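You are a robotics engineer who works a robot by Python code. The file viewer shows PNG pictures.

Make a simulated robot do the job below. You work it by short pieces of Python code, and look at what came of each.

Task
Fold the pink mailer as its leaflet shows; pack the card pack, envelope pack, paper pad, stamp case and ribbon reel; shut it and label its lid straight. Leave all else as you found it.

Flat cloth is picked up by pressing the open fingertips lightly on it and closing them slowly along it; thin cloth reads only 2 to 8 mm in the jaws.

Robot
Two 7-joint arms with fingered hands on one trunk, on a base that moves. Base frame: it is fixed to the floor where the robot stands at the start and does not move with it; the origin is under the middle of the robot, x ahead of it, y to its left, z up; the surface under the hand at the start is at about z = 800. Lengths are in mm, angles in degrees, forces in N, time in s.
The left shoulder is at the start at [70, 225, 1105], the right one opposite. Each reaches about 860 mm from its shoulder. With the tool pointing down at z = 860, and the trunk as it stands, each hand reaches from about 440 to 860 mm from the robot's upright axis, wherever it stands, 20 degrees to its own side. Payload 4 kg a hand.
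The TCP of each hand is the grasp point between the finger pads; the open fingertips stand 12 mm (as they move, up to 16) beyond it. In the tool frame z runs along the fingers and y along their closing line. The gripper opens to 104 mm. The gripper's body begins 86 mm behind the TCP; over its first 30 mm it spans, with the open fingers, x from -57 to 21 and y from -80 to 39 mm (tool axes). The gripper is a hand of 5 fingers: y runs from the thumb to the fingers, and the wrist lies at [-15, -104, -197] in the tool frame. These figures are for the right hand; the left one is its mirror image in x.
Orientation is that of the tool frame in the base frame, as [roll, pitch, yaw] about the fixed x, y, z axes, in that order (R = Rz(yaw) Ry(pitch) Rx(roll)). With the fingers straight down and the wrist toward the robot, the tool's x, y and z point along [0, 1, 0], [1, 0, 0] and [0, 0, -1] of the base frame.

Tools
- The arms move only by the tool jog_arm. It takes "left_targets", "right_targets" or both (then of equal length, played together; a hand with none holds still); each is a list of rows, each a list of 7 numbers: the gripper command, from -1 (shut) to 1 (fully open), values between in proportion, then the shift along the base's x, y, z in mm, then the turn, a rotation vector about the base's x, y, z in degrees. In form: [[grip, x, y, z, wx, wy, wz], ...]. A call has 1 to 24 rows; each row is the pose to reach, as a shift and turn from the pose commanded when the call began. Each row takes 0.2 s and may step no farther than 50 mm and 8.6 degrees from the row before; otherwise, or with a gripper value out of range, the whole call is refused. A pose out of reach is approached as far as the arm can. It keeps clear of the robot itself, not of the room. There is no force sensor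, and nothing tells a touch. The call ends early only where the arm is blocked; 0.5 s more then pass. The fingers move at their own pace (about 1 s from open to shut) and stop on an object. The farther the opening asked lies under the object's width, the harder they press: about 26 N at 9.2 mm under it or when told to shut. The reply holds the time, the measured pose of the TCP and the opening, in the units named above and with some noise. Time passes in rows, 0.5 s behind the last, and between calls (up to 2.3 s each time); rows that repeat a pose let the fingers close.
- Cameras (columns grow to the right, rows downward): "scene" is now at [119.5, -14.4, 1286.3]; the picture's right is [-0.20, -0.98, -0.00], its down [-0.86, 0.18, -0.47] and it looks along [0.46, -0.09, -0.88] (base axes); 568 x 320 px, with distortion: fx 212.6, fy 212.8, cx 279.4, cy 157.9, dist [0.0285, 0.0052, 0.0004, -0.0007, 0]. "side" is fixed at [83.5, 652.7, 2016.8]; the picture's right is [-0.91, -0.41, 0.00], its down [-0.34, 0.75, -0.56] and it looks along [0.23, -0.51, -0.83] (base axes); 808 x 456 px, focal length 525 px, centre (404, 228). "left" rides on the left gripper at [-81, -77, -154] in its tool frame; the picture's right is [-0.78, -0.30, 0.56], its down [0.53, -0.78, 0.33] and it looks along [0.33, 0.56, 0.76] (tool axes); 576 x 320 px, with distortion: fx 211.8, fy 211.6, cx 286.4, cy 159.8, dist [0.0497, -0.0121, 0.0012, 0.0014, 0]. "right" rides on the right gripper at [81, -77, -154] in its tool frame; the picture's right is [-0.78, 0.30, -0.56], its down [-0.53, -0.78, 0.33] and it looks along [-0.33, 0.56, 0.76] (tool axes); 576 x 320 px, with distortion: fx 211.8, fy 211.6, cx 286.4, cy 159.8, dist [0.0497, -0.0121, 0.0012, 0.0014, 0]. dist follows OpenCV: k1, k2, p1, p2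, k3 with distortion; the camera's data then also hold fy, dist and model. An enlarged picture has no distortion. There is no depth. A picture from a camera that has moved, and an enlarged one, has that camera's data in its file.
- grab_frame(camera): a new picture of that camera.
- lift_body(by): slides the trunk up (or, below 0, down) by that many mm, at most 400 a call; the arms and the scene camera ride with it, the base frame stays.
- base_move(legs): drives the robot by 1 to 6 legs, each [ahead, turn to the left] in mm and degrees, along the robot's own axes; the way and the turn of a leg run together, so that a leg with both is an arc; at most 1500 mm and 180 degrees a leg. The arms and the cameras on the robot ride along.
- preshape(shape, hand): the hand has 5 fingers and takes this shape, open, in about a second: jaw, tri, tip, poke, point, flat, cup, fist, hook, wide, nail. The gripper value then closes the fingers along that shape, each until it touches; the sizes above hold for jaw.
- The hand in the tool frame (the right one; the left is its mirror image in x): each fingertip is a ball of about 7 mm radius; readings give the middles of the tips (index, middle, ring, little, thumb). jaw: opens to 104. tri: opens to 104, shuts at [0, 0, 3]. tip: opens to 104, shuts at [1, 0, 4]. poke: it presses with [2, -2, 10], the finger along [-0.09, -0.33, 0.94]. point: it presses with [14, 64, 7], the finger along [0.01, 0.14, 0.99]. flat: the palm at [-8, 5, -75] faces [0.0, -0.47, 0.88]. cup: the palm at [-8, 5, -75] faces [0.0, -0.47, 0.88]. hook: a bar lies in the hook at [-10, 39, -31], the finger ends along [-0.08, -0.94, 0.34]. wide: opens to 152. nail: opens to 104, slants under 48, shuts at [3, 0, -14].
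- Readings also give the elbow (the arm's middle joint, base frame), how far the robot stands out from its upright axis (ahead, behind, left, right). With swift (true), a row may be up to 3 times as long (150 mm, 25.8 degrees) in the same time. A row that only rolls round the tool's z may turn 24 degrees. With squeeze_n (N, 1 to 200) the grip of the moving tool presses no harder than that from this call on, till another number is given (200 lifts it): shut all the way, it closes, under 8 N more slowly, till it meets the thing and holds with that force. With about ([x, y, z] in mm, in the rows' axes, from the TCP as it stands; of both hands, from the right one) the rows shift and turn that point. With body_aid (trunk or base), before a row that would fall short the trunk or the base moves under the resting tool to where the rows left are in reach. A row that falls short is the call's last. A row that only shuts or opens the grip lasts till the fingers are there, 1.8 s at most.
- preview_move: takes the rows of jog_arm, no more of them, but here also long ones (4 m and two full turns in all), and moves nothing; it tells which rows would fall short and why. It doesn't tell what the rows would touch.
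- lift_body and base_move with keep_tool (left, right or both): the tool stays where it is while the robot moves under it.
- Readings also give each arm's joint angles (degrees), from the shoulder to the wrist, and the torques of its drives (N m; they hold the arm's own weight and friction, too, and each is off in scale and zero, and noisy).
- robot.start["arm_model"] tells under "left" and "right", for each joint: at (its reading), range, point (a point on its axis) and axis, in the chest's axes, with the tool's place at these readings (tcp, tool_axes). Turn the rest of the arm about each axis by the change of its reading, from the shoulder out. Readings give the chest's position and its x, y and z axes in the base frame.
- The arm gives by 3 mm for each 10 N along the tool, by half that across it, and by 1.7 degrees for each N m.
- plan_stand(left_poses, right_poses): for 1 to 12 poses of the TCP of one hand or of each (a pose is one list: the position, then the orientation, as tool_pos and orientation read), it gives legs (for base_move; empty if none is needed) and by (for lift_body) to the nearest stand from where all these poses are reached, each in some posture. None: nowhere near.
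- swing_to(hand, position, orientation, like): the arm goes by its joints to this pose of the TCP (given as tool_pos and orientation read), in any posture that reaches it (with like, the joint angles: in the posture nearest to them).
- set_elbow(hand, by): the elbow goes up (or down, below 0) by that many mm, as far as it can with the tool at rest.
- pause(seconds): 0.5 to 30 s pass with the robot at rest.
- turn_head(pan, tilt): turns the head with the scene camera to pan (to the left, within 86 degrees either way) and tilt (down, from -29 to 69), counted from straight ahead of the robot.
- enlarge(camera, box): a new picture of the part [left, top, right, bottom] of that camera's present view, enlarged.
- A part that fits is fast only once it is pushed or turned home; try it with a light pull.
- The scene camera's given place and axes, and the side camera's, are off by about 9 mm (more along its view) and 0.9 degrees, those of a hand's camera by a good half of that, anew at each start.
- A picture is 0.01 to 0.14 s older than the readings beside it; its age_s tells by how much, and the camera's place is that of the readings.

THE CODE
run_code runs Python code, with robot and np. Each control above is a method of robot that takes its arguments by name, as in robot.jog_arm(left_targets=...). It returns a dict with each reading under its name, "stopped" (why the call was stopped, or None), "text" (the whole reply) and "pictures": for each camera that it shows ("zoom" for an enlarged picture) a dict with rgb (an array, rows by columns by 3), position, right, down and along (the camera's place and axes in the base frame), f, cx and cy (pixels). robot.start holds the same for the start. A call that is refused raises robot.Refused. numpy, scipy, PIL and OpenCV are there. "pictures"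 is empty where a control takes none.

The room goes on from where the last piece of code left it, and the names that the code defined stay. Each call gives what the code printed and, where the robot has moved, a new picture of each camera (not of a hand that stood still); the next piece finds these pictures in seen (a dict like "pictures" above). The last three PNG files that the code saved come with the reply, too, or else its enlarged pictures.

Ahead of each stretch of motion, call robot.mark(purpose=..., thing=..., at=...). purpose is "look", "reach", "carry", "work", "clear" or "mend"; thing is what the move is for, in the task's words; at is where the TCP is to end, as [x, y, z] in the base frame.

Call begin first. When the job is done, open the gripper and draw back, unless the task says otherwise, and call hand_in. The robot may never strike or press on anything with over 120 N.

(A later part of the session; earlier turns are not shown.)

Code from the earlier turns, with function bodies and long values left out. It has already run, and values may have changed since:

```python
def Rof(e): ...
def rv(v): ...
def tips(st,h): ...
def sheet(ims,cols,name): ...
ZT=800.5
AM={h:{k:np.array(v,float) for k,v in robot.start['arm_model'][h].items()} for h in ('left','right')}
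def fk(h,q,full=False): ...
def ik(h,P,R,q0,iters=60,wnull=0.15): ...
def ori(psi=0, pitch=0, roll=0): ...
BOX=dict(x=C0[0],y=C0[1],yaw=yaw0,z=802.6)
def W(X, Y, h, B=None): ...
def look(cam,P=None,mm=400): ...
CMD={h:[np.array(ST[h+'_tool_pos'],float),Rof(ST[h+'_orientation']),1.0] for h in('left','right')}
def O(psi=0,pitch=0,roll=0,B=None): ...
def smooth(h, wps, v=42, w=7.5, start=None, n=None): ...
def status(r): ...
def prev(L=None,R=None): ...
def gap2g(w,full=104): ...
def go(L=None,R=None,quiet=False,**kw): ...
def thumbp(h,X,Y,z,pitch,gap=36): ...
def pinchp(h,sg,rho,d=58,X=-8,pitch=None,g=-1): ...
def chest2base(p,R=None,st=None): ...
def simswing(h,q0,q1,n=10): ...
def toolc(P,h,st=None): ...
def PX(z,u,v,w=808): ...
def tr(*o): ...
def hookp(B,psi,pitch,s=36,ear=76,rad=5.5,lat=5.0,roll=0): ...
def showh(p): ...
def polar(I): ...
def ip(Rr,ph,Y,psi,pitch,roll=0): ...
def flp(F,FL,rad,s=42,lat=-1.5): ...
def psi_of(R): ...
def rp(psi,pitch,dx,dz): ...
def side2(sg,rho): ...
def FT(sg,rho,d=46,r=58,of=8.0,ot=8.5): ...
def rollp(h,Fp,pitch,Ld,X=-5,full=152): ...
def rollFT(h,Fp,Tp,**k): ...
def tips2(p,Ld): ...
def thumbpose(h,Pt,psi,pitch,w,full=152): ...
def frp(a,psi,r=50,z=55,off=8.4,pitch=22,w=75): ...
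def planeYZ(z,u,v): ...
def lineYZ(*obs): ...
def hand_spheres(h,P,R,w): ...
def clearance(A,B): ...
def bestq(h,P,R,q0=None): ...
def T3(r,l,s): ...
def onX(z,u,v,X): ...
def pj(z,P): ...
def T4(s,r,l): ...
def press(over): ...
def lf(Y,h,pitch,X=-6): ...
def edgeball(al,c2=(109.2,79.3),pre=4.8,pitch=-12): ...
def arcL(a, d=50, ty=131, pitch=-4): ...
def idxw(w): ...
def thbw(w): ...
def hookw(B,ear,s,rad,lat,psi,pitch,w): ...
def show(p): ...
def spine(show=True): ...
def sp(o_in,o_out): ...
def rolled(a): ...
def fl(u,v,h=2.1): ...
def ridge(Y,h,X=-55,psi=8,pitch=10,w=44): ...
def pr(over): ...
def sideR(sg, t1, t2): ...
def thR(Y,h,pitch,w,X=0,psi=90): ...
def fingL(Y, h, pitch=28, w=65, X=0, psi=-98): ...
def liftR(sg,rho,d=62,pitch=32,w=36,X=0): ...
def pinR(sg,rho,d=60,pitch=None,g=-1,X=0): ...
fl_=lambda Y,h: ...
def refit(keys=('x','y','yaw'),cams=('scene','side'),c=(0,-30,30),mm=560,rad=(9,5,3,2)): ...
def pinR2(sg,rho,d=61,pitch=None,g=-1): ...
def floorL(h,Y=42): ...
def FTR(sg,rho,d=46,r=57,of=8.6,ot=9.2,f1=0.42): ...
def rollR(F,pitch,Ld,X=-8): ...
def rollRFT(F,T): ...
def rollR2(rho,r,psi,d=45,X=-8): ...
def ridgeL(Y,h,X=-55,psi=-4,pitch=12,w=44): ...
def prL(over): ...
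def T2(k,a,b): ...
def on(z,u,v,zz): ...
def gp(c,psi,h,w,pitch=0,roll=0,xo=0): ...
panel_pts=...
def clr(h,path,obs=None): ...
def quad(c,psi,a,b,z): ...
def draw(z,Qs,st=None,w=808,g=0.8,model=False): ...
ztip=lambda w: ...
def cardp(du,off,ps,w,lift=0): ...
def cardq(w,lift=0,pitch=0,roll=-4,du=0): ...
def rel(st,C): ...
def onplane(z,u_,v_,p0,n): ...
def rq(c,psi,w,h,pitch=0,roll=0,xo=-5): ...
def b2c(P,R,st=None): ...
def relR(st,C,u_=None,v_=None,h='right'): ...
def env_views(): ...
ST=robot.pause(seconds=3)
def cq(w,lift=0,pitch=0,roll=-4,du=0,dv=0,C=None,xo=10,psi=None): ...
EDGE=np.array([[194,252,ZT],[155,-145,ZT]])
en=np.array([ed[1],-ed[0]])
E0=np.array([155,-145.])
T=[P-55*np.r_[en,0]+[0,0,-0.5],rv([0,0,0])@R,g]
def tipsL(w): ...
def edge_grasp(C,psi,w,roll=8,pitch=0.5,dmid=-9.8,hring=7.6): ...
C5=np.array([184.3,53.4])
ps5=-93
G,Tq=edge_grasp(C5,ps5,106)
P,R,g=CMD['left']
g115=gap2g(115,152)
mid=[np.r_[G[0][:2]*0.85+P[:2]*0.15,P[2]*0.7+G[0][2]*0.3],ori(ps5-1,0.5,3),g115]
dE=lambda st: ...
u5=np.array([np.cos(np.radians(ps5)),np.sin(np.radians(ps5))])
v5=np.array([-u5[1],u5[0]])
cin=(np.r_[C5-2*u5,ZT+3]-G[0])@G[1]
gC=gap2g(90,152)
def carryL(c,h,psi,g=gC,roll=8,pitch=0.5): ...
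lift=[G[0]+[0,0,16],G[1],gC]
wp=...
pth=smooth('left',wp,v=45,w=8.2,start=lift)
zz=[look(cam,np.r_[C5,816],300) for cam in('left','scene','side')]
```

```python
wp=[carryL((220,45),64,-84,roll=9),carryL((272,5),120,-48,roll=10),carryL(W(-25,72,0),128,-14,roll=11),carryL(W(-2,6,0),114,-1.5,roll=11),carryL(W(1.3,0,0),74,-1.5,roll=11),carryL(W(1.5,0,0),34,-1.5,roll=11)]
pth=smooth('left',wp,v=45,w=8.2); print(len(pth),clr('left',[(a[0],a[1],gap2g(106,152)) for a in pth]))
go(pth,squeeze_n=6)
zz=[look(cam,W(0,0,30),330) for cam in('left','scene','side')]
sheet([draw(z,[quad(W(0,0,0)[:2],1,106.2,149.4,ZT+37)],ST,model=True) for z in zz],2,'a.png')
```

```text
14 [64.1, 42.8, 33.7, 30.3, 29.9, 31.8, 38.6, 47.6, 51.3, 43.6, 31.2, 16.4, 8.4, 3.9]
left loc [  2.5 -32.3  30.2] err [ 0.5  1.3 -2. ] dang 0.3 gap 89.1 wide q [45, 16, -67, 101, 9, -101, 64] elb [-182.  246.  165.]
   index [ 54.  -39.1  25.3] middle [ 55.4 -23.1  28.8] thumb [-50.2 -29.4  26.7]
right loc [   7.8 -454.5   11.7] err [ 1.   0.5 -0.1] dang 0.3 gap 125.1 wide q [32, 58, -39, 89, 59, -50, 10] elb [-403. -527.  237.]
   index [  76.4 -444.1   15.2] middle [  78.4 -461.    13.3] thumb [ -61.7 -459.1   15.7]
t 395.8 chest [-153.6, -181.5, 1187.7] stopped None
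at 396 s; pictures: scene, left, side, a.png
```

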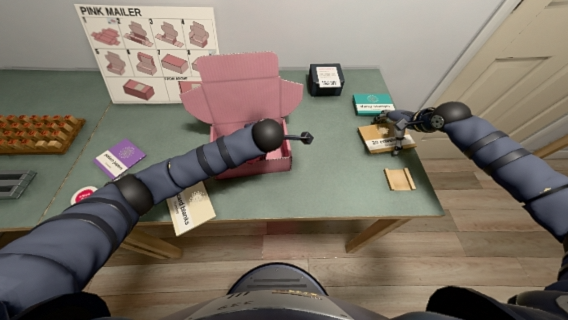

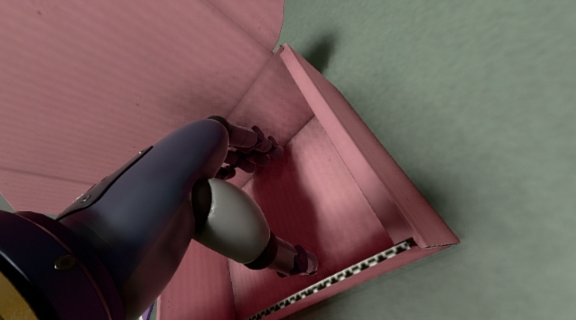

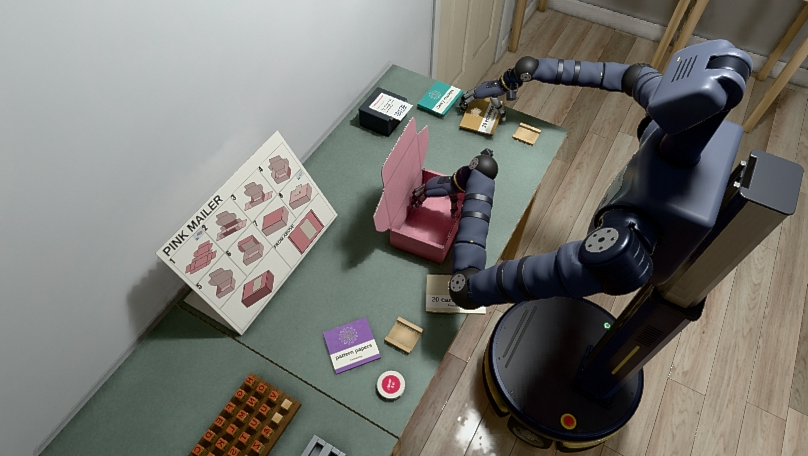

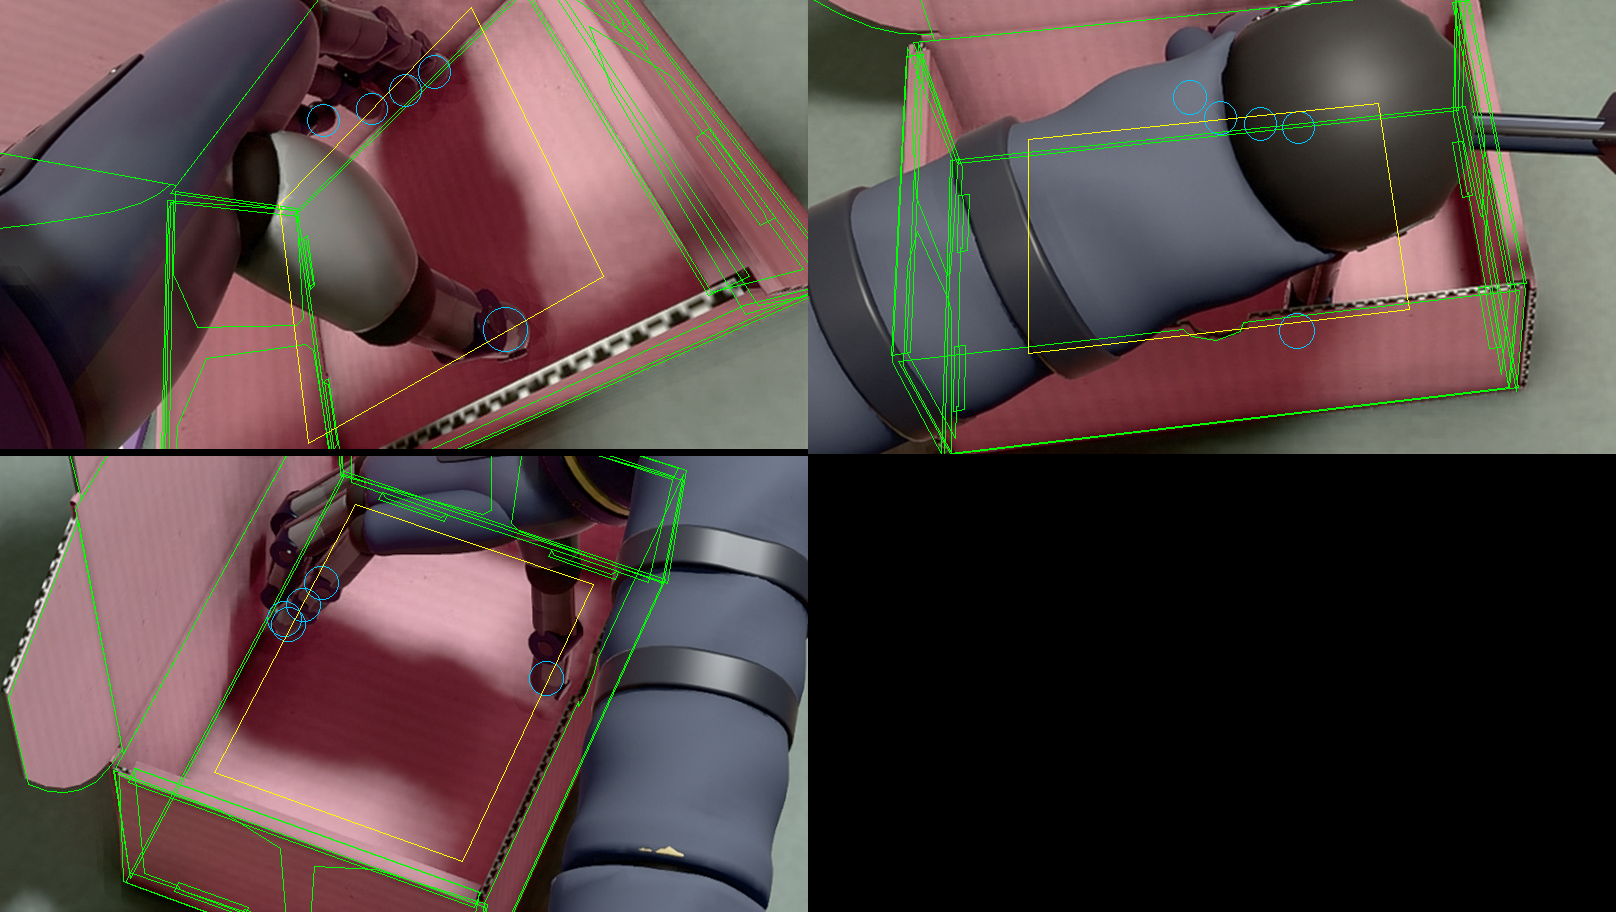

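```python
zz=[look(cam,[210,30,806],330) for cam in('scene','side')]
sheet([draw(z,[EDGE],None) for z in zz],2,'a.png')
print({k:ST[k] for k in ST if 'stand' in k or 'base' in k})
```

```text
{'stands out': [665.0, 270.0, 364.0, 572.0]}
at 396 s; pictures: a.png
```

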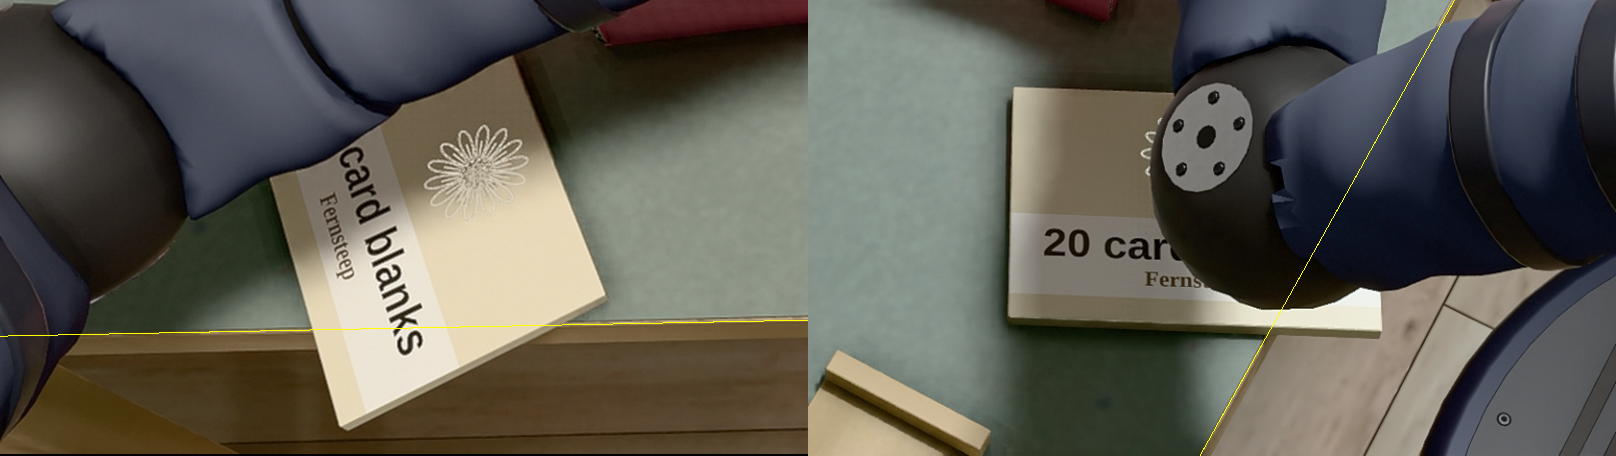

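```python
a,b=zz
nl=[on(a,340,424,ZT+6),on(b,573,331,ZT+6)]; nr=on(a,605,295,ZT+6); fl=on(b,201,317,ZT+6); fr=on(b,206,88,ZT+6)
print(nl,nr,fl,fr)
nl=np.mean(nl,0); C6=((nl+nr+fl+fr)/4)[:2]; d=((fl-nl)+(fr-nr))[:2]; la=np.degrees(np.arctan2(d[1],d[0])); print(C6,la,[(round((q[:2]-E0)@en,1)) for q in(nl,nr,fl,fr)],(C6-E0)@en)
print(AM['left']['range'].tolist())
def iks(h,P,R,n=14,st=None):
    rng=np.random.default_rng(0); out=[]
    for k in range(n):
        q0=np.array([rng.uniform(-20,90),rng.uniform(10,90),rng.uniform(-90,60),rng.uniform(60,130),rng.uniform(-150,150),rng.uniform(-90,90),rng.uniform(-150,150)])
        q,e,m=ik(h,*b2c(P,R,st),q0)
        if e<1 and not any(np.abs(q-o[0]).max()<35 for o in out): out.append((q,m))
    return [(q.round().astype(int).tolist(),round(m)) for q,m in sorted(out,key=lambda o:-o[1])]
for psi in(20,0,-20,-40,-65):
    print('pick',psi,iks('left',np.array([152,48,ZT+3]),ori(psi,62,0))[:3])
for psi in(-90,-110,-130):
    print('place',psi,iks('left',W(0,5,76),O(psi,55,0))[:3])
print('R pick',iks('right',np.array([152,48,ZT+3]),ori(24,62,0))[:3], iks('right',np.array([152,48,ZT+3]),ori(45,62,0))[:3]); print('R place',iks('right',W(0,-5,76),O(90,55,0))[:3])
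```

```text
[array([135.29,  44.91, 806.5 ]), array([134.  ,  44.87, 806.5 ])] [173.82 -53.03 806.5 ] [272.27 101.17 806.5 ] [311.83   3.27 806.5 ]
[223.14  24.07] 22.21641459530408 [np.float64(-38.8), np.float64(9.7), np.float64(92.6), np.float64(141.6)] 51.28646187543413
[[-66.0, 170.0], [-23.0, 147.0], [-147.0, 147.0], [2.0, 144.0], [-164.0, 164.0], [-115.0, 115.0], [-172.0, 172.0]]
pick 20 [([-37, 34, -42, 113, -107, -85, 116], 29), ([-35, 35, -45, 113, 74, 87, -64], 28)]
pick 0 [([-25, 55, -61, 113, 76, 88, -54], 27), ([-56, -1, 6, 113, 4, 41, 1], 10), ([-52, -20, 20, 113, 151, -46, -150], 3)]
pick -20 [([-13, 67, -74, 111, 70, 83, -40], 32), ([-51, -3, 21, 111, -34, 52, 43], 15), ([-43, -17, 34, 111, 128, -63, -122], 6)]
pick -40 [([-4, 74, -80, 105, 56, 76, -22], 39), ([-43, 5, 28, 105, -46, 68, 62], 23), ([-37, -6, 38, 105, 122, -78, -110], 17)]
pick -65 [([9, 76, -82, 95, 32, 74, 5], 41), ([-36, 26, 18, 95, -41, 79, 64], 30), ([-30, 12, 31, 95, 124, -91, -105], 24)]
place -90 [([56, 47, -89, 78, 6, 53, 53], 58), ([24, 31, -28, 78, -50, 66, 87], 49), ([19, 19, -11, 78, 113, -76, -86], 39)]
place -110 [([60, 34, -88, 56, -6, 81, 63], 34), ([43, 28, -49, 56, -38, 87, 78], 28), ([36, 19, -24, 55, 120, -96, -94], 19)]
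place -130 []
R pick [([1, -6, -87, 77, -104, -59, 104], 17), ([-1, -6, -84, 77, 73, 57, -75], 17), ([-21, -13, -59, 77, 32, 39, -57], 10)] [([12, 4, -90, 86, -101, -41, 113], 27), ([9, 4, -86, 86, 74, 37, -66], 27), ([-20, -8, -51, 86, -17, 19, -3], 15)]
R place [([61, 22, -92, 62, 0, 57, 60], 45), ([39, 14, -46, 62, -50, 67, 84], 37), ([33, 6, -28, 62, 112, -76, -90], 29)]
at 396 s; pictures: none, as the robot has not moved
```

```python
LIDb=panel_pts(['lid','DL','DR','T','B','L','R','L1','R1','L2','R2','F','base'],6)
def packframe(az,gam_,lead_xy=None,lead_h=5.1):
    # columns: a (toward the leading end), b (to its left), n (up)
    A=rv([0,0,az])@rv([0,gam_,0]); return A
def placeL(delta,gam_,steep,Xc,Ylead,s=33,d=15,L=149.4,Wd=106.2,w=8,up=0,floor=2.1,t=6):
    A=packframe(BOX['yaw']-90,gam_); lead=W(Xc,Ylead,floor+t/2+up)
    P=lead-A[:,0]*(L-d)+A[:,1]*(Wd/2-s)
    R=A@rv([0,0,delta])@ori(0,90-steep,0)
    return [P-R@np.array([0,0,3.5]),R,gap2g(w,152)]
for delta in(0,5,10):
    for Xc in(-8,-14):
        print(delta,Xc,[(gm,st_,clr('left',[placeL(delta,gm,st_,Xc,-100,w=w)],LIDb)[0]) for gm,st_,w in((40,0,8),(35,0,8),(30,12,12),(25,22,16),(22,30,20),(22,30,40))])
a6=np.array([np.cos(np.radians(la)),np.sin(np.radians(la))]); b6=np.array([-a6[1],a6[0]])
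def pickL(delta,pitch=72,s=33,d=15,w=50,back=0):
    c=C6-a6*(149.4/2-d)+b6*(53.1-s); R=ori(la+delta,pitch,0)
    return [np.r_[c,ZT+3]-R@np.array([0,0,3.5+back]),R,gap2g(w,152)]
for delta in(0,5,10): print(delta,iks('left',*pickL(delta)[:2])[:3])
up=[CMD['left'][0]+[-4,0,95],CMD['left'][1],gap2g(60,152)]
wp=[up,[np.array([290,-40,930.]),ori(8,25,5),None],[np.array([170,20,890.]),ori(20,55,0),None],pickL(5,back=55),pickL(5)]
pth=smooth('left',wp); print(len(pth))
pk=pickL(5)
wp2=[[pk[0]+[10,0,70],ori(la+5,66,0),None],[np.array([270,30,ZT+170]),ori(-30,62,0),None],[W(5,90,190),O(-80,58,0),None],placeL(5,36,0,-12,-100,up=60),placeL(5,36,0,-12,-100)]
pth2=smooth('left',wp2,start=pk); print(len(pth2))
r=prev(pth+pth2)
```

```text
0 -8 [(40, 0, 18.7), (35, 0, 12.8), (30, 12, 10.0), (25, 22, 5.0), (22, 30, 4.8), (22, 30, 2.7)]
0 -14 [(40, 0, 24.6), (35, 0, 12.7), (30, 12, 10.0), (25, 22, 4.9), (22, 30, 4.7), (22, 30, 2.6)]
5 -8 [(40, 0, 21.5), (35, 0, 12.8), (30, 12, 10.0), (25, 22, 5.0), (22, 30, 4.8), (22, 30, 2.7)]
5 -14 [(40, 0, 27.5), (35, 0, 12.8), (30, 12, 10.0), (25, 22, 5.0), (22, 30, 4.8), (22, 30, 2.7)]
10 -8 [(40, 0, 23.5), (35, 0, 12.9), (30, 12, 10.1), (25, 22, 5.2), (22, 30, 5.1), (22, 30, 2.9)]
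10 -14 [(40, 0, 29.5), (35, 0, 12.9), (30, 12, 10.2), (25, 22, 5.2), (22, 30, 5.1), (22, 30, 2.9)]
0 [([-34, 23, -40, 103, 59, 87, -60], 28), ([-30, 26, -46, 103, -116, -91, 117], 24)]
5 [([-35, 18, -37, 102, 58, 87, -62], 28), ([-31, 22, -43, 102, -117, -92, 115], 23)]
10 [([-35, 13, -35, 101, 57, 88, -63], 27), ([-31, 18, -41, 101, -118, -94, 113], 21)]
17
21
left hand would fall short: row 6, 7, 8, 9, 20, 21, 22, 23, 24 (row 6: joint 4 at its end (1 is at the shoulder); short by 37.0 mm and 8.0 degrees; another posture of the arm reaches the last pose; with body_aid the robot looks for a place from which the rows are in reach)
left fingertips at the last pose, as now bent (base frame): [[368.0, -182.0, 926.0], [385.0, -180.0, 927.0], [401.0, -175.0, 930.0], [414.0, -160.0, 937.0], [373.0, -119.0, 842.0]]
at 396 s; pictures: scene, side
```

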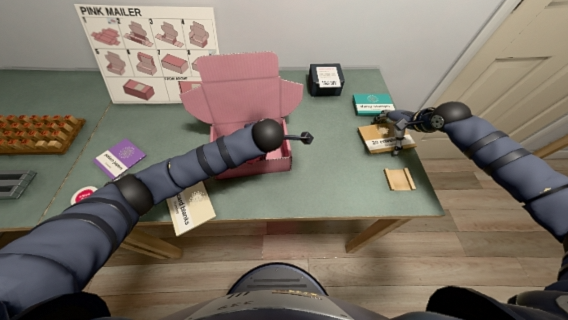

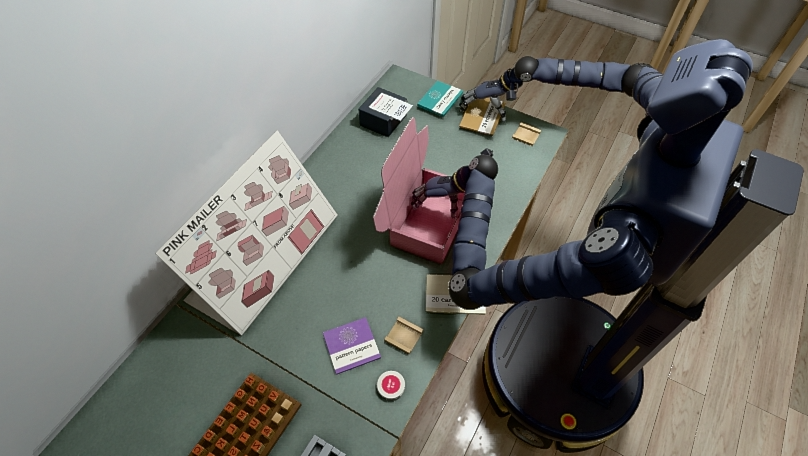

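```python
def track(h,path,q0,show=True):
    q=np.array(q0,float); out=[]
    for a in path:
        q,e,m=ik(h,*b2c(a[0],a[1]),q,iters=25,wnull=0.05); out.append((q.copy(),e,m))
        if show: print(np.round(a[0]).astype(int),q.round().astype(int),round(e,1),round(m))
    return out
up=[CMD['left'][0]+[-4,0,100],ori(0,0.5,8),gap2g(60,152)]
qu=track('left',smooth('left',[up]),ST['left_joint angles'])[-1][0]
pre=pickL(3,back=55); qp,e,m=ik('left',*b2c(pre[0],pre[1]),[-35,18,-37,102,58,87,-62]); print(qp.round(),e,m,pre[0].round())
def simsw(h,q0,q1,n=10):
    out=[]
    for t in np.linspace(0,1,n+1):
        q=q0+(q1-q0)*t; p,R,pts,ax=fk(h,q,True); P,Rb=chest2base(p,R); S=hand_spheres(h,P,Rb,60); out.append((P,Rb,gap2g(60,152)))
        low=S[np.argmin(S[:,2]-S[:,3])]
        print(round(t,1),P.round(),'zdir',Rb[:,2].round(2),'wrist',chest2base(pts[5]).round(),'elb',chest2base(pts[3]).round(),'low',low.round(),'clr',clearance(S,LIDb)[0])
    return out
_=simsw('left',qu,qp)
```

```text
[ 367 -193  866] [  49   16  -66  105   13 -105   64] 0.0 10
[ 365 -193  899] [  53   17  -66  107   17 -108   66] 0.0 7
[ 364 -193  933] [  58   17  -66  109   23 -111   69] 0.0 4
[-41.  17. -40. 105.  52.  89. -62.] 2.435943331064351e-13 24.84101965287467 [110.  -4. 822.]
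0.0 [ 364. -193.  933.] zdir [ 0.01  0.14 -0.99] wrist [ 258. -206. 1129.] elb [ 224.   86. 1027.] low [ 401. -198.  928.    8.] clr 40.0
0.1 [ 332. -254.  879.] zdir [-0.07 -0.02 -1.  ] wrist [ 253. -199. 1081.] elb [193.  89. 982.] low [ 370. -257.  872.    8.] clr -5.3
0.2 [ 292. -308.  849.] zdir [-0.11 -0.21 -0.97] wrist [ 240. -192. 1032.] elb [155.  93. 943.] low [ 328. -324.  844.    8.] clr 5.0
0.3 [ 257. -350.  842.] zdir [-0.12 -0.44 -0.89] wrist [ 221. -182.  985.] elb [110.  98. 912.] low [ 231. -326.  829.    8.] clr 21.6
0.4 [ 234. -373.  850.] zdir [-0.05 -0.65 -0.75] wrist [ 194. -172.  940.] elb [ 61. 104. 888.] low [ 212. -352.  829.    8.] clr 25.1
0.5 [ 227. -371.  864.] zdir [ 0.1  -0.81 -0.58] wrist [ 160. -160.  898.] elb [  8. 109. 873.] low [ 206. -357.  836.    8.] clr 31.7
0.6 [ 230. -341.  874.] zdir [ 0.35 -0.85 -0.41] wrist [ 120. -147.  861.] elb [-46. 115. 867.] low [ 120. -147.  861.   42.] clr 30.2
0.7 [ 233. -283.  872.] zdir [ 0.63 -0.72 -0.29] wrist [  73. -133.  830.] elb [-100.  121.  871.] low [  73. -133.  830.   42.] clr 20.4
0.8 [ 222. -201.  857.] zdir [ 0.86 -0.44 -0.25] wrist [  21. -117.  806.] elb [-153.  127.  884.] low [  21. -117.  806.   42.] clr 37.3
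0.9 [ 183. -103.  836.] zdir [ 0.96 -0.03 -0.28] wrist [ -36. -101.  790.] elb [-204.  133.  907.] low [ -35. -101.  790.   42.] clr 82.8
1.0 [110.  -4. 822.] zdir [ 0.86  0.41 -0.31] wrist [-95. -84. 783.] elb [-249.  138.  937.] low [-95. -84. 784.  42.] clr 158.5
at 396 s; pictures: none, as the robot has not moved
```

```python
g60=gap2g(60,152)
up=[CMD['left'][0]+[-6,0,72],ori(0,2,8),g60]
pk=pickL(3); pre=pickL(3,back=50)
wp=[up,[np.array([300,-130,905.]),ori(8,22,5),None],[np.array([240,-50,880.]),ori(16,45,2),None],[np.array([160,-5,850.]),ori(22,64,0),None],[pre[0]+[0,0,-4],pre[1],pre[2]],pk]
pthA=smooth('left',wp,w=8.2); print(len(pthA),clr('left',pthA,LIDb))
o=track('left',pthA,ST['left_joint angles'])
print([round(float((hand_spheres('left',a[0],a[1],60)[:,2]-hand_spheres('left',a[0],a[1],60)[:,3])[((hand_spheres('left',a[0],a[1],60)[:,:2]-E0)@en+hand_spheres('left',a[0],a[1],60)[:,3])>0].min(initial=1500)-ZT)) for a in pthA])
wp2=[[pk[0]+[15,5,55],ori(la+3,62,0),None],[np.array([235,50,ZT+135]),ori(0,38,0),None],[np.array([290,45,ZT+195]),ori(-45,24,0),None],[W(-5,90,215),O(-82,30,0),None],placeL(3,46,0,-10,-92,up=50),placeL(3,38,0,-10,-98)]
pthB=smooth('left',wp2,start=pk,w=8.2); print(len(pthB))
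o2=track('left',pthB,o[-1][0])
r=prev(pthA+pthB)
```

```text
15 [19.6, 32.6, 23.4, 9.5, 12.2, 23.9, 33.2, 24.0, 24.0, 45.4, 78.2, 110.0, 145.7, 152.9, 123.5]
[ 367 -193  879] [  50   16  -65  106   13 -106   65] 0.0 9
[ 363 -193  904] [  53   17  -66  109   16 -109   67] 0.0 6
[ 352 -185  905] [  53   19  -70  114   11 -110   73] 0.0 5
[ 330 -163  905] [  64   25  -88  122   15 -111   93] 0.0 4
[ 307 -138  905] [  83   23 -112  129   24 -111  120] 0.0 4
[ 289 -116  904] [  95   13 -130  133   30 -113  143] 0.0 2
[274 -92 897] [ 101    1 -143  135   39 -113  163] 8.4 2
[258 -69 889] [ 101    3 -143  136   41 -113  163] 47.1 2
[239 -49 880] [ 100    5 -143  137   42 -113  163] 86.3 2
[214 -30 871] [ 100    5 -143  137   46 -113  163] 127.7 2
[185 -13 861] [ 100    3 -143  138   51 -113  163] 170.8 2
[157  -5 848] [  98   -3 -143  135   59 -113  163] 211.5 2
[123  -3 826] [  95  -15 -143  128   72 -113  163] 247.4 2
[119   2 811] [  93  -15 -143  126   73 -113  163] 261.8 2
[157  19 805] [  80   23 -143  129   27 -113  163] 243.9 2
[67, 92, 89, 85, 81, 76, 66, 54, 43, 31, 19, 72, 700, 700, 31]
20
[168  22 848] [  98    8 -143  137   53 -113  163] 210.9 2
[181  27 875] [ 101    6 -143  137   56 -113  163] 187.3 2
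[196  35 896] [ 103    6 -143  137   55 -113  163] 174.2 2
[212  43 912] [ 104    8 -143  137   52 -113  163] 169.7 2
[227  49 927] [ 104   10 -143  137   49 -113  163] 173.4 2
[239  50 940] [-50  57  -4 137 -75 -40 115] 88.5 7
[249  50 953] [-60  61  19 137 -61 -20 115] 86.3 6
[258  49 965] [-23  16  34 137  70 -58 -30] 73.5 7
[266  48 976] [-19  27  33 137  71 -63 -22] 54.1 7
[275  47 985] [-17  36  31 137  74 -64 -18] 30.5 7
[285  46 993] [-14  42  28 138  75 -67 -15] 0.0 6
[298  41 999] [ -9  47  24 131  84 -67 -22] 0.0 13
[ 314   22 1005] [ -1  50  16 125  91 -66 -28] 0.0 19
[ 332   -8 1011] [ 11  51   4 119  96 -66 -34] 0.0 25
[ 348  -41 1014] [ 22  48  -6 112 100 -69 -39] 0.0 32
[ 360  -73 1015] [ 30  43 -13 106 102 -72 -45] 0.0 38
[ 369 -114 1000] [ 29  36 -16 102 102 -70 -51] 0.0 42
[ 375 -150  969] [ 27  30 -17  97 103 -68 -60] 0.0 47
[ 375 -155  935] [ 23  26 -15  91 107 -69 -71] 0.0 46
[ 375 -148  890] [ 20  22 -12  82 111 -72 -83] 0.0 43
left hand would fall short: row 13, 14, 15, 16, 17, 18, 19, 20, 21, 22 (row 13: joint 4 at its end (1 is at the shoulder); short by 8.0 mm and 2.0 degrees; another posture of the arm reaches the last pose; with body_aid the robot looks for a place from which the rows are in reach)
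left fingertips at the last pose, as now bent (base frame): [[370.0, -184.0, 929.0], [387.0, -183.0, 929.0], [404.0, -179.0, 932.0], [417.0, -164.0, 939.0], [375.0, -118.0, 847.0]]
at 396 s; pictures: scene, side
```

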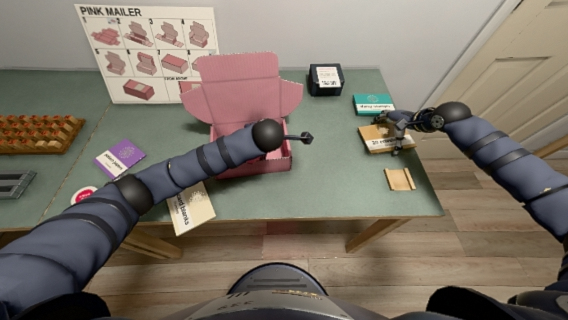

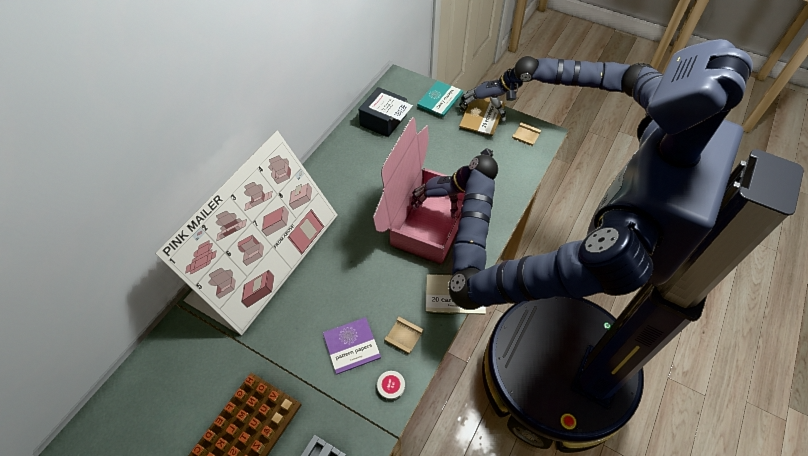

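```python
g60=gap2g(60,152)
def pick2(pitch=70,s=21,d=14,w=50,back=0,dl=0):
    c=C6-a6*(149.4/2-s)+b6*(53.1-d); R=ori(la-90+dl,pitch,0)
    return [np.r_[c,ZT+3]-R@np.array([0,0,3.5+back]),R,gap2g(w,152)]
def tabclr(h,a,w=None):
    S=hand_spheres(h,a[0],a[1],(a[2]+1)*76 if w is None else w); dx=np.maximum(-((S[:,:2]-E0)@en)-1.5,0); dz=np.maximum(np.maximum(S[:,2]-ZT,ZT-25-S[:,2]),0)
    D=np.hypot(dx,dz)-S[:,3]; return round(float(D.min()),1),int(D.argmin())
for pitch in(55,62,70):
    print(pitch,[tabclr('left',pick2(pitch,w=w,back=bk)) for w,bk in((50,50),(50,20),(50,0),(25,0),(8,0))], iks('left',*pick2(pitch)[:2])[:3])
def place2(gam_,steep,Xlead,Yc=0,s=21,d=14,w=8,up=0,floor=2.1,t=6,yaw=0):
    A=packframe(BOX['yaw']+yaw,gam_); lead=W(Xlead,Yc,floor+t/2+up)
    P=lead-A[:,0]*(106.2-d)-A[:,1]*(149.4/2-s)
    R=A@ori(0,90-steep,0)
    return [P-R@np.array([0,0,3.5]),R,gap2g(w,152)]
for Xl in(55,62):
    print(Xl,[(gm,st_,w,clr('left',[place2(gm,st_,Xl,w=w)],LIDb)[0]) for gm,st_,w in((70,0,8),(60,0,8),(52,0,8),(45,20,14),(38,35,20),(35,45,30),(35,50,50))])
up=[CMD['left'][0]+[-6,0,72],ori(-3,2,8),g60]
pk=pick2(62); pre=pick2(62,back=45)
wp=[up,[np.array([290,-100,910.]),ori(-28,14,4),None],[np.array([185,30,880.]),ori(-55,42,0),None],[pre[0]+[-4,0,-8],pre[1],pre[2]],pk]
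pthA=smooth('left',wp,w=8.2); print(len(pthA),clr('left',pthA,LIDb),[tabclr('left',a)[0] for a in pthA])
o=track('left',pthA,ST['left_joint angles'])
wp2=[[pk[0]+[8,-5,50],ori(la-90,56,0),None],[np.array([235,-20,ZT+140]),ori(-48,38,0),None],[np.array([320,-150,ZT+185]),ori(-15,24,0),None],place2(68,0,50,up=80),place2(62,0,58),place2(38,35,58)]
pthB=smooth('left',wp2,start=pk,w=8.2); print(len(pthB))
o2=track('left',pthB,o[-1][0])
r=prev(pthA+pthB)
```

```text
55 [(33.3, 32), (21.4, 32), (13.8, 32), (10.4, 32), (4.5, 8)] [([13, 80, -83, 100, 29, 65, 8], 44), ([-36, 27, 19, 100, -48, 76, 71], 30), ([-31, 15, 29, 100, 120, -87, -101], 28)]
62 [(32.8, 32), (20.5, 32), (12.2, 32), (9.5, 32), (5.3, 8)] [([11, 75, -82, 94, 29, 73, 8], 42), ([-35, 29, 15, 94, -40, 79, 64], 31), ([-28, 14, 29, 94, 124, -92, -104], 23)]
70 [(32.3, 32), (19.1, 32), (10.5, 32), (8.3, 32), (6.0, 8)] [([8, 70, -78, 87, 28, 83, 9], 32), ([-32, 31, 10, 87, -31, 84, 57], 31), ([-25, 13, 28, 87, 129, -97, -108], 18)]
55 [(70, 0, 8, 38.7), (60, 0, 8, 36.9), (52, 0, 8, 16.2), (45, 20, 14, 15.8), (38, 35, 20, 10.0), (35, 45, 30, 6.2), (35, 50, 50, 0.3)]
62 [(70, 0, 8, 31.8), (60, 0, 8, 40.8), (52, 0, 8, 19.5), (45, 20, 14, 21.3), (38, 35, 20, 15.4), (35, 45, 30, 13.2), (35, 50, 50, 7.2)]
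16 [20.5, 33.1, 25.7, 16.4, 17.8, 28.7, 32.9, 32.1, 36.3, 54.1, 77.3, 100.7, 127.9, 151.8, 159.1, 121.6] [68.2, 92.0, 92.5, 92.2, 91.2, 89.3, 85.0, 78.4, 70.1, 60.5, 50.0, 38.8, 28.8, 32.1, 34.0, 12.2]
[ 366 -193  881] [  50   17  -65  107   14 -105   64] 0.0 10
[ 362 -193  905] [  53   18  -66  110   17 -106   65] 0.0 9
[ 351 -182  907] [  53   25  -68  118   18 -101   65] 0.0 14
[ 332 -156  909] [ 51  34 -69 127  18 -94  64] 0.0 17
[ 309 -126  910] [ 48  44 -69 135  17 -84  62] 0.0 9
[289 -98 910] [ 39  55 -64 141  15 -73  57] 0.0 3
[270 -74 909] [ -8  15  -3 141  27 -75  -8] 20.1 3
[250 -49 905] [-15   1  16 141  46 -77 -35] 20.9 3
[230 -24 899] [-24   5  23 141  62 -71 -44] 6.4 3
[211  -1 893] [-31   9  29 137  80 -67 -55] 0.0 7
[194  20 884] [-34  11  34 131  96 -69 -68] 0.0 13
[177  39 874] [-35  11  37 123 107 -75 -79] 0.0 21
[158  59 855] [-34  11  38 113 116 -83 -89] 0.0 31
[143  75 833] [-32  13  38 102 123 -92 -97] 0.0 23
[139  78 816] [ -30   15   35   93  126  -97 -102] 0.0 18
[157  43 805] [ -28   13   30   94  123  -93 -103] 0.0 22
16
[163  40 844] [-30  14  32 105 121 -88 -95] 0.0 27
[173  33 874] [-32  14  34 115 117 -81 -86] 0.0 29
[192  19 901] [-32  14  33 125 109 -72 -75] 0.0 19
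[214   0 923] [-31  16  30 134  97 -64 -62] 0.0 10
[235 -20 940] [-27  19  24 141  80 -58 -44] 0.0 3
[252 -42 954] [-17  10  22 141  67 -68 -36] 24.4 3
[268 -68 966] [ -6  -4  19 141  50 -81 -33] 44.8 3
[285 -96 976] [  1  -7   6 141  28 -84 -21] 52.1 3
[ 302 -125  983] [  9   6 -19 141   3 -87   9] 32.8 3
[ 322 -153  985] [ 12   2 -28 139 -12 -91  16] 0.0 5
[ 354 -187  983] [ 18  -3 -33 129 -22 -92  22] 0.0 15
[ 379 -211  976] [ 23  -7 -36 119 -29 -93  30] 0.0 16
[ 380 -213  953] [ 20  -4 -39 117 -32 -89  35] 0.0 19
[ 380 -213  906] [ 16   0 -42 114 -36 -81  43] 0.0 23
[ 375 -213  880] [ 14   1 -43 112 -35 -80  45] 0.0 24
[ 351 -213  866] [ 13   0 -42 114 -30 -86  43] 0.0 23
left hand would fall short: row 6, 7, 11, 12, 13, 14, 17, 18, 19, 20, 21, 22, 23, 24 (row 6: joint 4 at its end (1 is at the shoulder); short by 33.0 mm and 7.0 degrees; another posture of the arm reaches the last pose; with body_aid the robot looks for a place from which the rows are in reach)
left fingertips at the last pose, as now bent (base frame): [[402.0, -218.0, 877.0], [402.0, -201.0, 877.0], [400.0, -184.0, 881.0], [393.0, -170.0, 894.0], [301.0, -214.0, 847.0]]
at 396 s; pictures: scene, side
```

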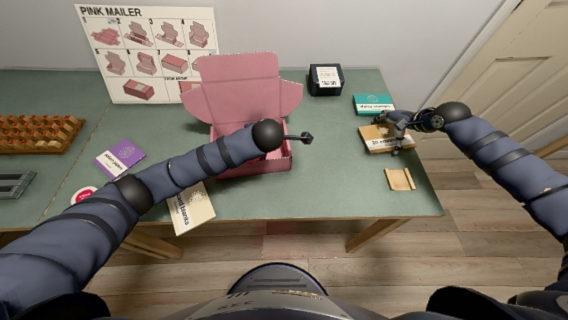

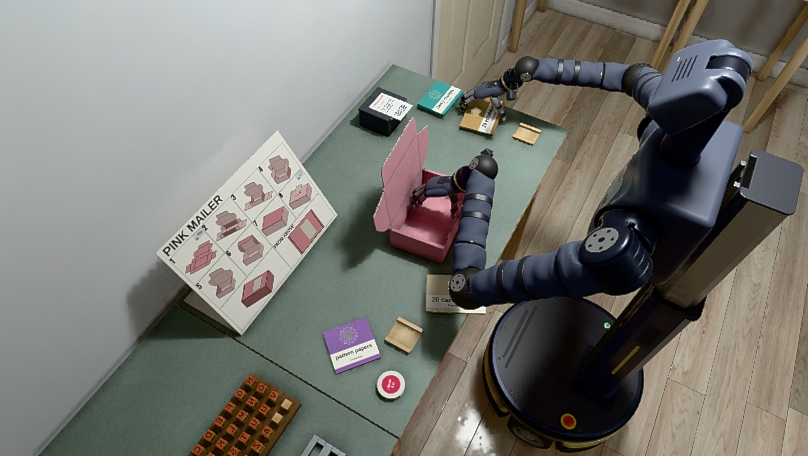

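```python
def track(h,path,q0,show=True,dz=0):
    st={'chest axes':ST['chest axes'],'chest position':np.array(ST['chest position'])+[0,0,dz]}
    q=np.array(q0,float); out=[]
    for a in path:
        q,e,m=ik(h,*b2c(a[0],a[1],st),q,iters=25,wnull=0.05); out.append((q.copy(),e,m))
        if show: print(np.round(a[0]).astype(int),q.round().astype(int),round(e,1),round(m))
    return out
wp=[up,[np.array([310,-90,912.]),ori(-32,10,4),None],[np.array([205,40,885.]),ori(-60,38,0),None],[pre[0]+[-2,0,-6],pre[1],pre[2]],pk]
pthA=smooth('left',wp,w=8.2)
wp2=[[pk[0]+[10,-3,50],ori(la-90,54,0),None],[np.array([255,-15,ZT+135]),ori(-52,33,0),None],[np.array([335,-150,ZT+182]),ori(-17,20,0),None],place2(70,0,50,up=78),place2(62,0,58),place2(38,35,58)]
pthB=smooth('left',wp2,start=pk,w=8.2)
for dz in(120,):
    q=ST['left_joint angles']
    for d_ in np.linspace(0,dz,6): q=track('left',[CMD['left']],q,False,d_)[0][0]
    o=track('left',pthA+pthB,q,True,dz)
    print(track('right',[CMD['right'],rq((533,-630),-7.2,99,14)],ST['right_joint angles'],True,dz)[0][1])
print(clr('left',pthA,LIDb),[tabclr('left',a)[0] for a in pthA])
```

```text
[ 366 -193  879] [ 41  17 -72  95   5 -89  69] 0.0 26
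[ 362 -193  905] [ 42  19 -71 100   6 -91  68] 0.0 24
[ 355 -183  908] [ 41  24 -71 106   7 -86  65] 0.0 29
[ 344 -160  910] [ 39  32 -72 112   7 -79  62] 0.0 32
[ 330 -129  911] [ 37  41 -72 118   8 -70  59] 0.0 26
[ 316 -100  912] [ 35  50 -72 122   8 -59  56] 0.0 22
[301 -76 912] [ 31  58 -71 125   5 -46  56] 0.0 19
[284 -51 909] [ 24  66 -68 125  -3 -31  61] 0.0 19
[266 -26 906] [ 11  71 -59 123 -20 -16  72] 0.0 21
[247  -2 900] [-20  68 -27 119 -43   1  87] 0.0 25
[227  19 894] [-34  56  -6 113 -44  22  78] 0.0 31
[209  37 887] [-37  50   1 107 -41  38  70] 0.0 29
[188  52 875] [-37  44   4  99 -37  52  61] 0.0 29
[165  66 856] [-35  40   3  88 -34  66  54] 0.0 31
[146  77 834] [-30  37   0  75 -31  79  47] 0.0 36
[141  78 817] [-23  36  -5  63 -29  89  42] 0.0 26
[157  43 805] [-19  33  -9  63 -30  85  42] 0.0 30
[164  41 844] [-28  40  -6  81 -29  72  47] 0.0 38
[178  35 874] [-34  45  -3  94 -29  58  52] 0.0 32
[204  21 900] [-36  50  -2 105 -30  42  60] 0.0 30
[234   2 921] [-33  57  -7 114 -33  24  69] 0.0 30
[257 -17 937] [-22  66 -21 121 -35   5  79] 0.0 23
[275 -40 951] [  0  71 -44 126 -29 -13  81] 0.0 18
[290 -67 963] [ 17  67 -59 130 -15 -30  73] 0.0 14
[305 -96 974] [ 24  59 -62 132  -8 -47  67] 0.0 12
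[ 320 -125  980] [ 28  48 -63 131  -5 -62  64] 0.0 13
[ 337 -153  982] [ 30  37 -62 126  -5 -75  63] 0.0 18
[ 362 -186  980] [ 32  26 -62 118 -10 -82  64] 0.0 26
[ 382 -211  976] [ 33  17 -62 110 -15 -87  66] 0.0 28
[ 383 -213  956] [ 30  16 -62 106 -22 -85  69] 0.0 30
[ 381 -213  908] [ 26  16 -65 100 -31 -78  76] 0.0 37
[ 374 -213  880] [ 23  15 -64  97 -32 -75  77] 0.0 38
[ 351 -213  866] [ 21  14 -62  99 -25 -78  73] 0.0 37
[ 380 -614  812] [ 27  48 -43  72  57 -36   2] 0.0 70
[ 534 -625  817] [ 59  16 -44   7  64 -29 -21] 7.1 5
2.1969430943071873e-13
[19.8, 33.1, 29.7, 24.2, 19.4, 18.1, 20.2, 29.8, 30.5, 35.9, 54.4, 76.4, 100.8, 127.5, 150.6, 157.5, 121.6] [66.8, 91.9, 93.9, 95.0, 95.2, 94.5, 91.9, 86.8, 80.1, 72.0, 63.0, 53.2, 39.5, 25.4, 29.2, 32.0, 12.2]
at 396 s; pictures: none, as the robot has not moved
```

```python
robot.mark(purpose='mend',thing='card pack',at=pk[0].tolist())
c0=ST['chest position'][2]
ST=robot.lift_body(by=120,keep_tool='right')
dzc=ST['chest position'][2]-c0
CMD['left'][0]=CMD['left'][0]+[0,0,120]
status(ST); print(dzc)
def sync(h):
    CMD[h]=[np.array(ST[h+'_tool_pos'],float),Rof(ST[h+'_orientation']),CMD[h][2]]
zz=[look(cam,[200,30,806],300) for cam in('scene','side')]
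sheet([draw(z,[EDGE,quad(C6,la,149.4,106.2,ZT+6)],None) for z in zz],2,'a.png')
g50=gap2g(50,152)
wp=[[np.array([320,-95,935.]),ori(-30,10,4),g50],[np.array([205,40,888.]),ori(-60,38,0),None],[pre[0]+[-2,0,-4],pre[1],pre[2]],pk]
pthA=smooth('left',wp,w=8.2); print(len(pthA),clr('left',pthA,LIDb),[tabclr('left',a)[0] for a in pthA])
r=prev(pthA+pthB)
```

```text
left loc [  1.9 -31.  149.5] err [-0.2  2.7 -2.7] dang 0.3 gap 89.1 wide q [46, 16, -67, 102, 9, -101, 64] elb [-181.  248.  286.]
   index [ 53.3 -37.8 144.6] middle [ 54.7 -21.8 148.1] thumb [-50.8 -28.  146. ]
right loc [   7.5 -454.4   11.3] err [ 0.7  0.6 -0.5] dang 0.4 gap 125.1 wide q [28, 48, -44, 72, 58, -36, 2] elb [-392. -495.  310.]
   index [  76.1 -444.    14.7] middle [  78.1 -460.9   12.7] thumb [ -61.9 -459.    15.4]
t 398.1 chest [-154.0, -180.8, 1304.3] stopped None
116.59999999999991
14 [34.8, 46.6, 49.3, 42.0, 34.1, 36.2, 39.6, 49.9, 71.0, 94.6, 122.4, 148.3, 158.4, 121.6] [136.1, 130.7, 124.7, 118.5, 110.1, 100.6, 90.2, 78.5, 65.6, 50.2, 30.4, 28.3, 32.4, 12.2]
every row is in reach
left fingertips at the last pose, as now bent (base frame): [[402.0, -216.0, 875.0], [401.0, -199.0, 875.0], [400.0, -182.0, 879.0], [392.0, -168.0, 892.0], [301.0, -212.0, 845.0]]
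at 398 s; pictures: scene, left, side, a.png
```

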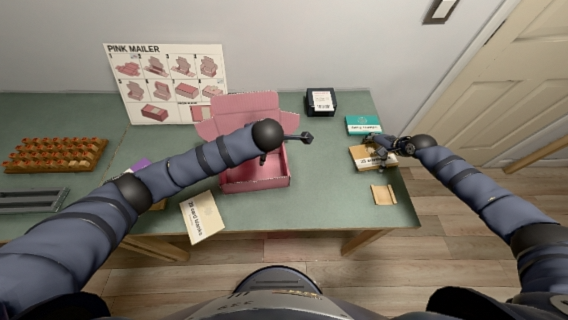

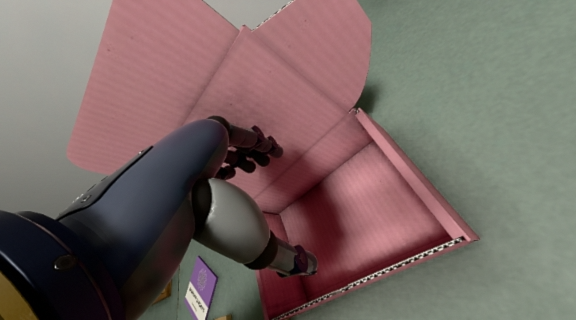

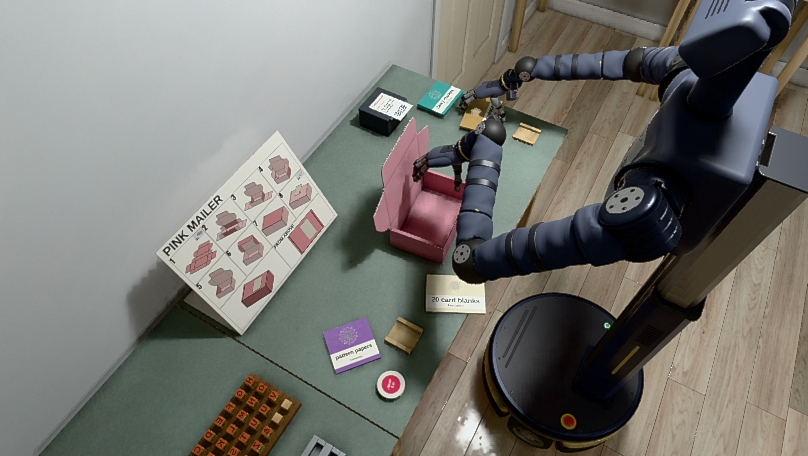

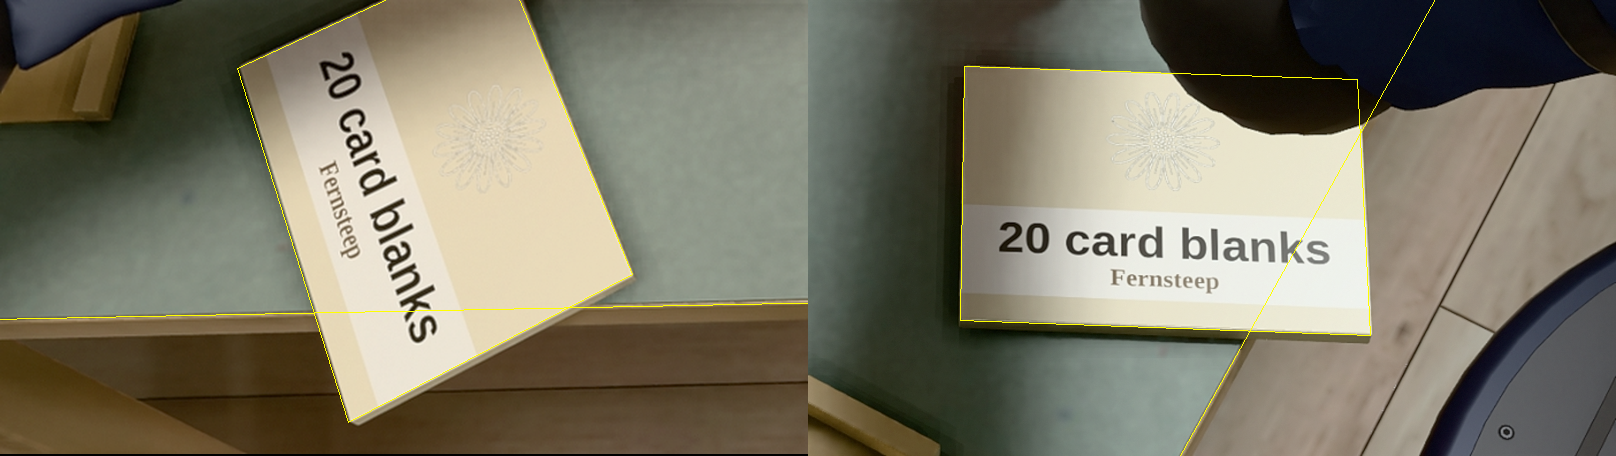

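```python
pk=pick2(64,d=17); pre=pick2(64,d=17,back=45)
wp=[[np.array([320,-95,935.]),ori(-30,10,4),g50],[np.array([205,40,888.]),ori(-60,38,0),None],[pre[0]+[-2,0,-6],pre[1],pre[2]],[pick2(64,d=17,back=12)[0]-[0,0,2],pk[1],pk[2]],pk]
pthA=smooth('left',wp,w=8.2); print(len(pthA),[tabclr('left',a)[0] for a in pthA])
robot.mark(purpose='reach',thing='card pack',at=pk[0].tolist())
go(pthA,squeeze_n=200)
def relP(st,h,C,a_,b_): return [tuple(np.round([(q[:2]-C)@a_,(q[:2]-C)@b_,q[2]-ZT],1).tolist()) for q in tips(st,h)]
print(relP(ST,'left',C6,a6,b6))
zz=[look(cam,pk[0],200) for cam in('scene','side','left')]
sheet([draw(z,[EDGE,quad(C6,la,149.4,106.2,ZT+6)],ST) for z in zz],2,'a.png')
```

```text
14 [136.0, 130.5, 124.4, 118.0, 109.2, 99.4, 88.5, 76.5, 63.2, 46.4, 26.6, 26.7, 30.6, 10.4]
left loc [-203.5  205.5    3.5] err [-0.2  2.4 -1. ] dang 0.3 gap 48.0 wide q [-18, 32, -9, 60, -30, 88, 41] elb [-469.  386.  234.]
   index [-202.1  187.1   30.8] middle [-186.5  193.1   30.4] thumb [-208.   217.   -27.5]
right loc [   7.6 -454.8   11.5] err [ 0.8  0.2 -0.3] dang 0.3 gap 125.1 wide q [28, 48, -44, 72, 58, -36, 1] elb [-391. -493.  311.]
   index [  76.2 -444.4   15. ] middle [  78.2 -461.3   13.1] thumb [ -61.9 -459.4   15.5]
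t 401.7 chest [-154.9, -182.0, 1306.9] stopped None
[(-58.4, 24.0, 30.8), (-41.6, 23.9, 30.4), (-24.8, 27.2, 32.0), (-11.2, 37.1, 40.5), (-53.1, 53.9, -27.5)]
at 402 s; pictures: scene, left, side, a.png
```

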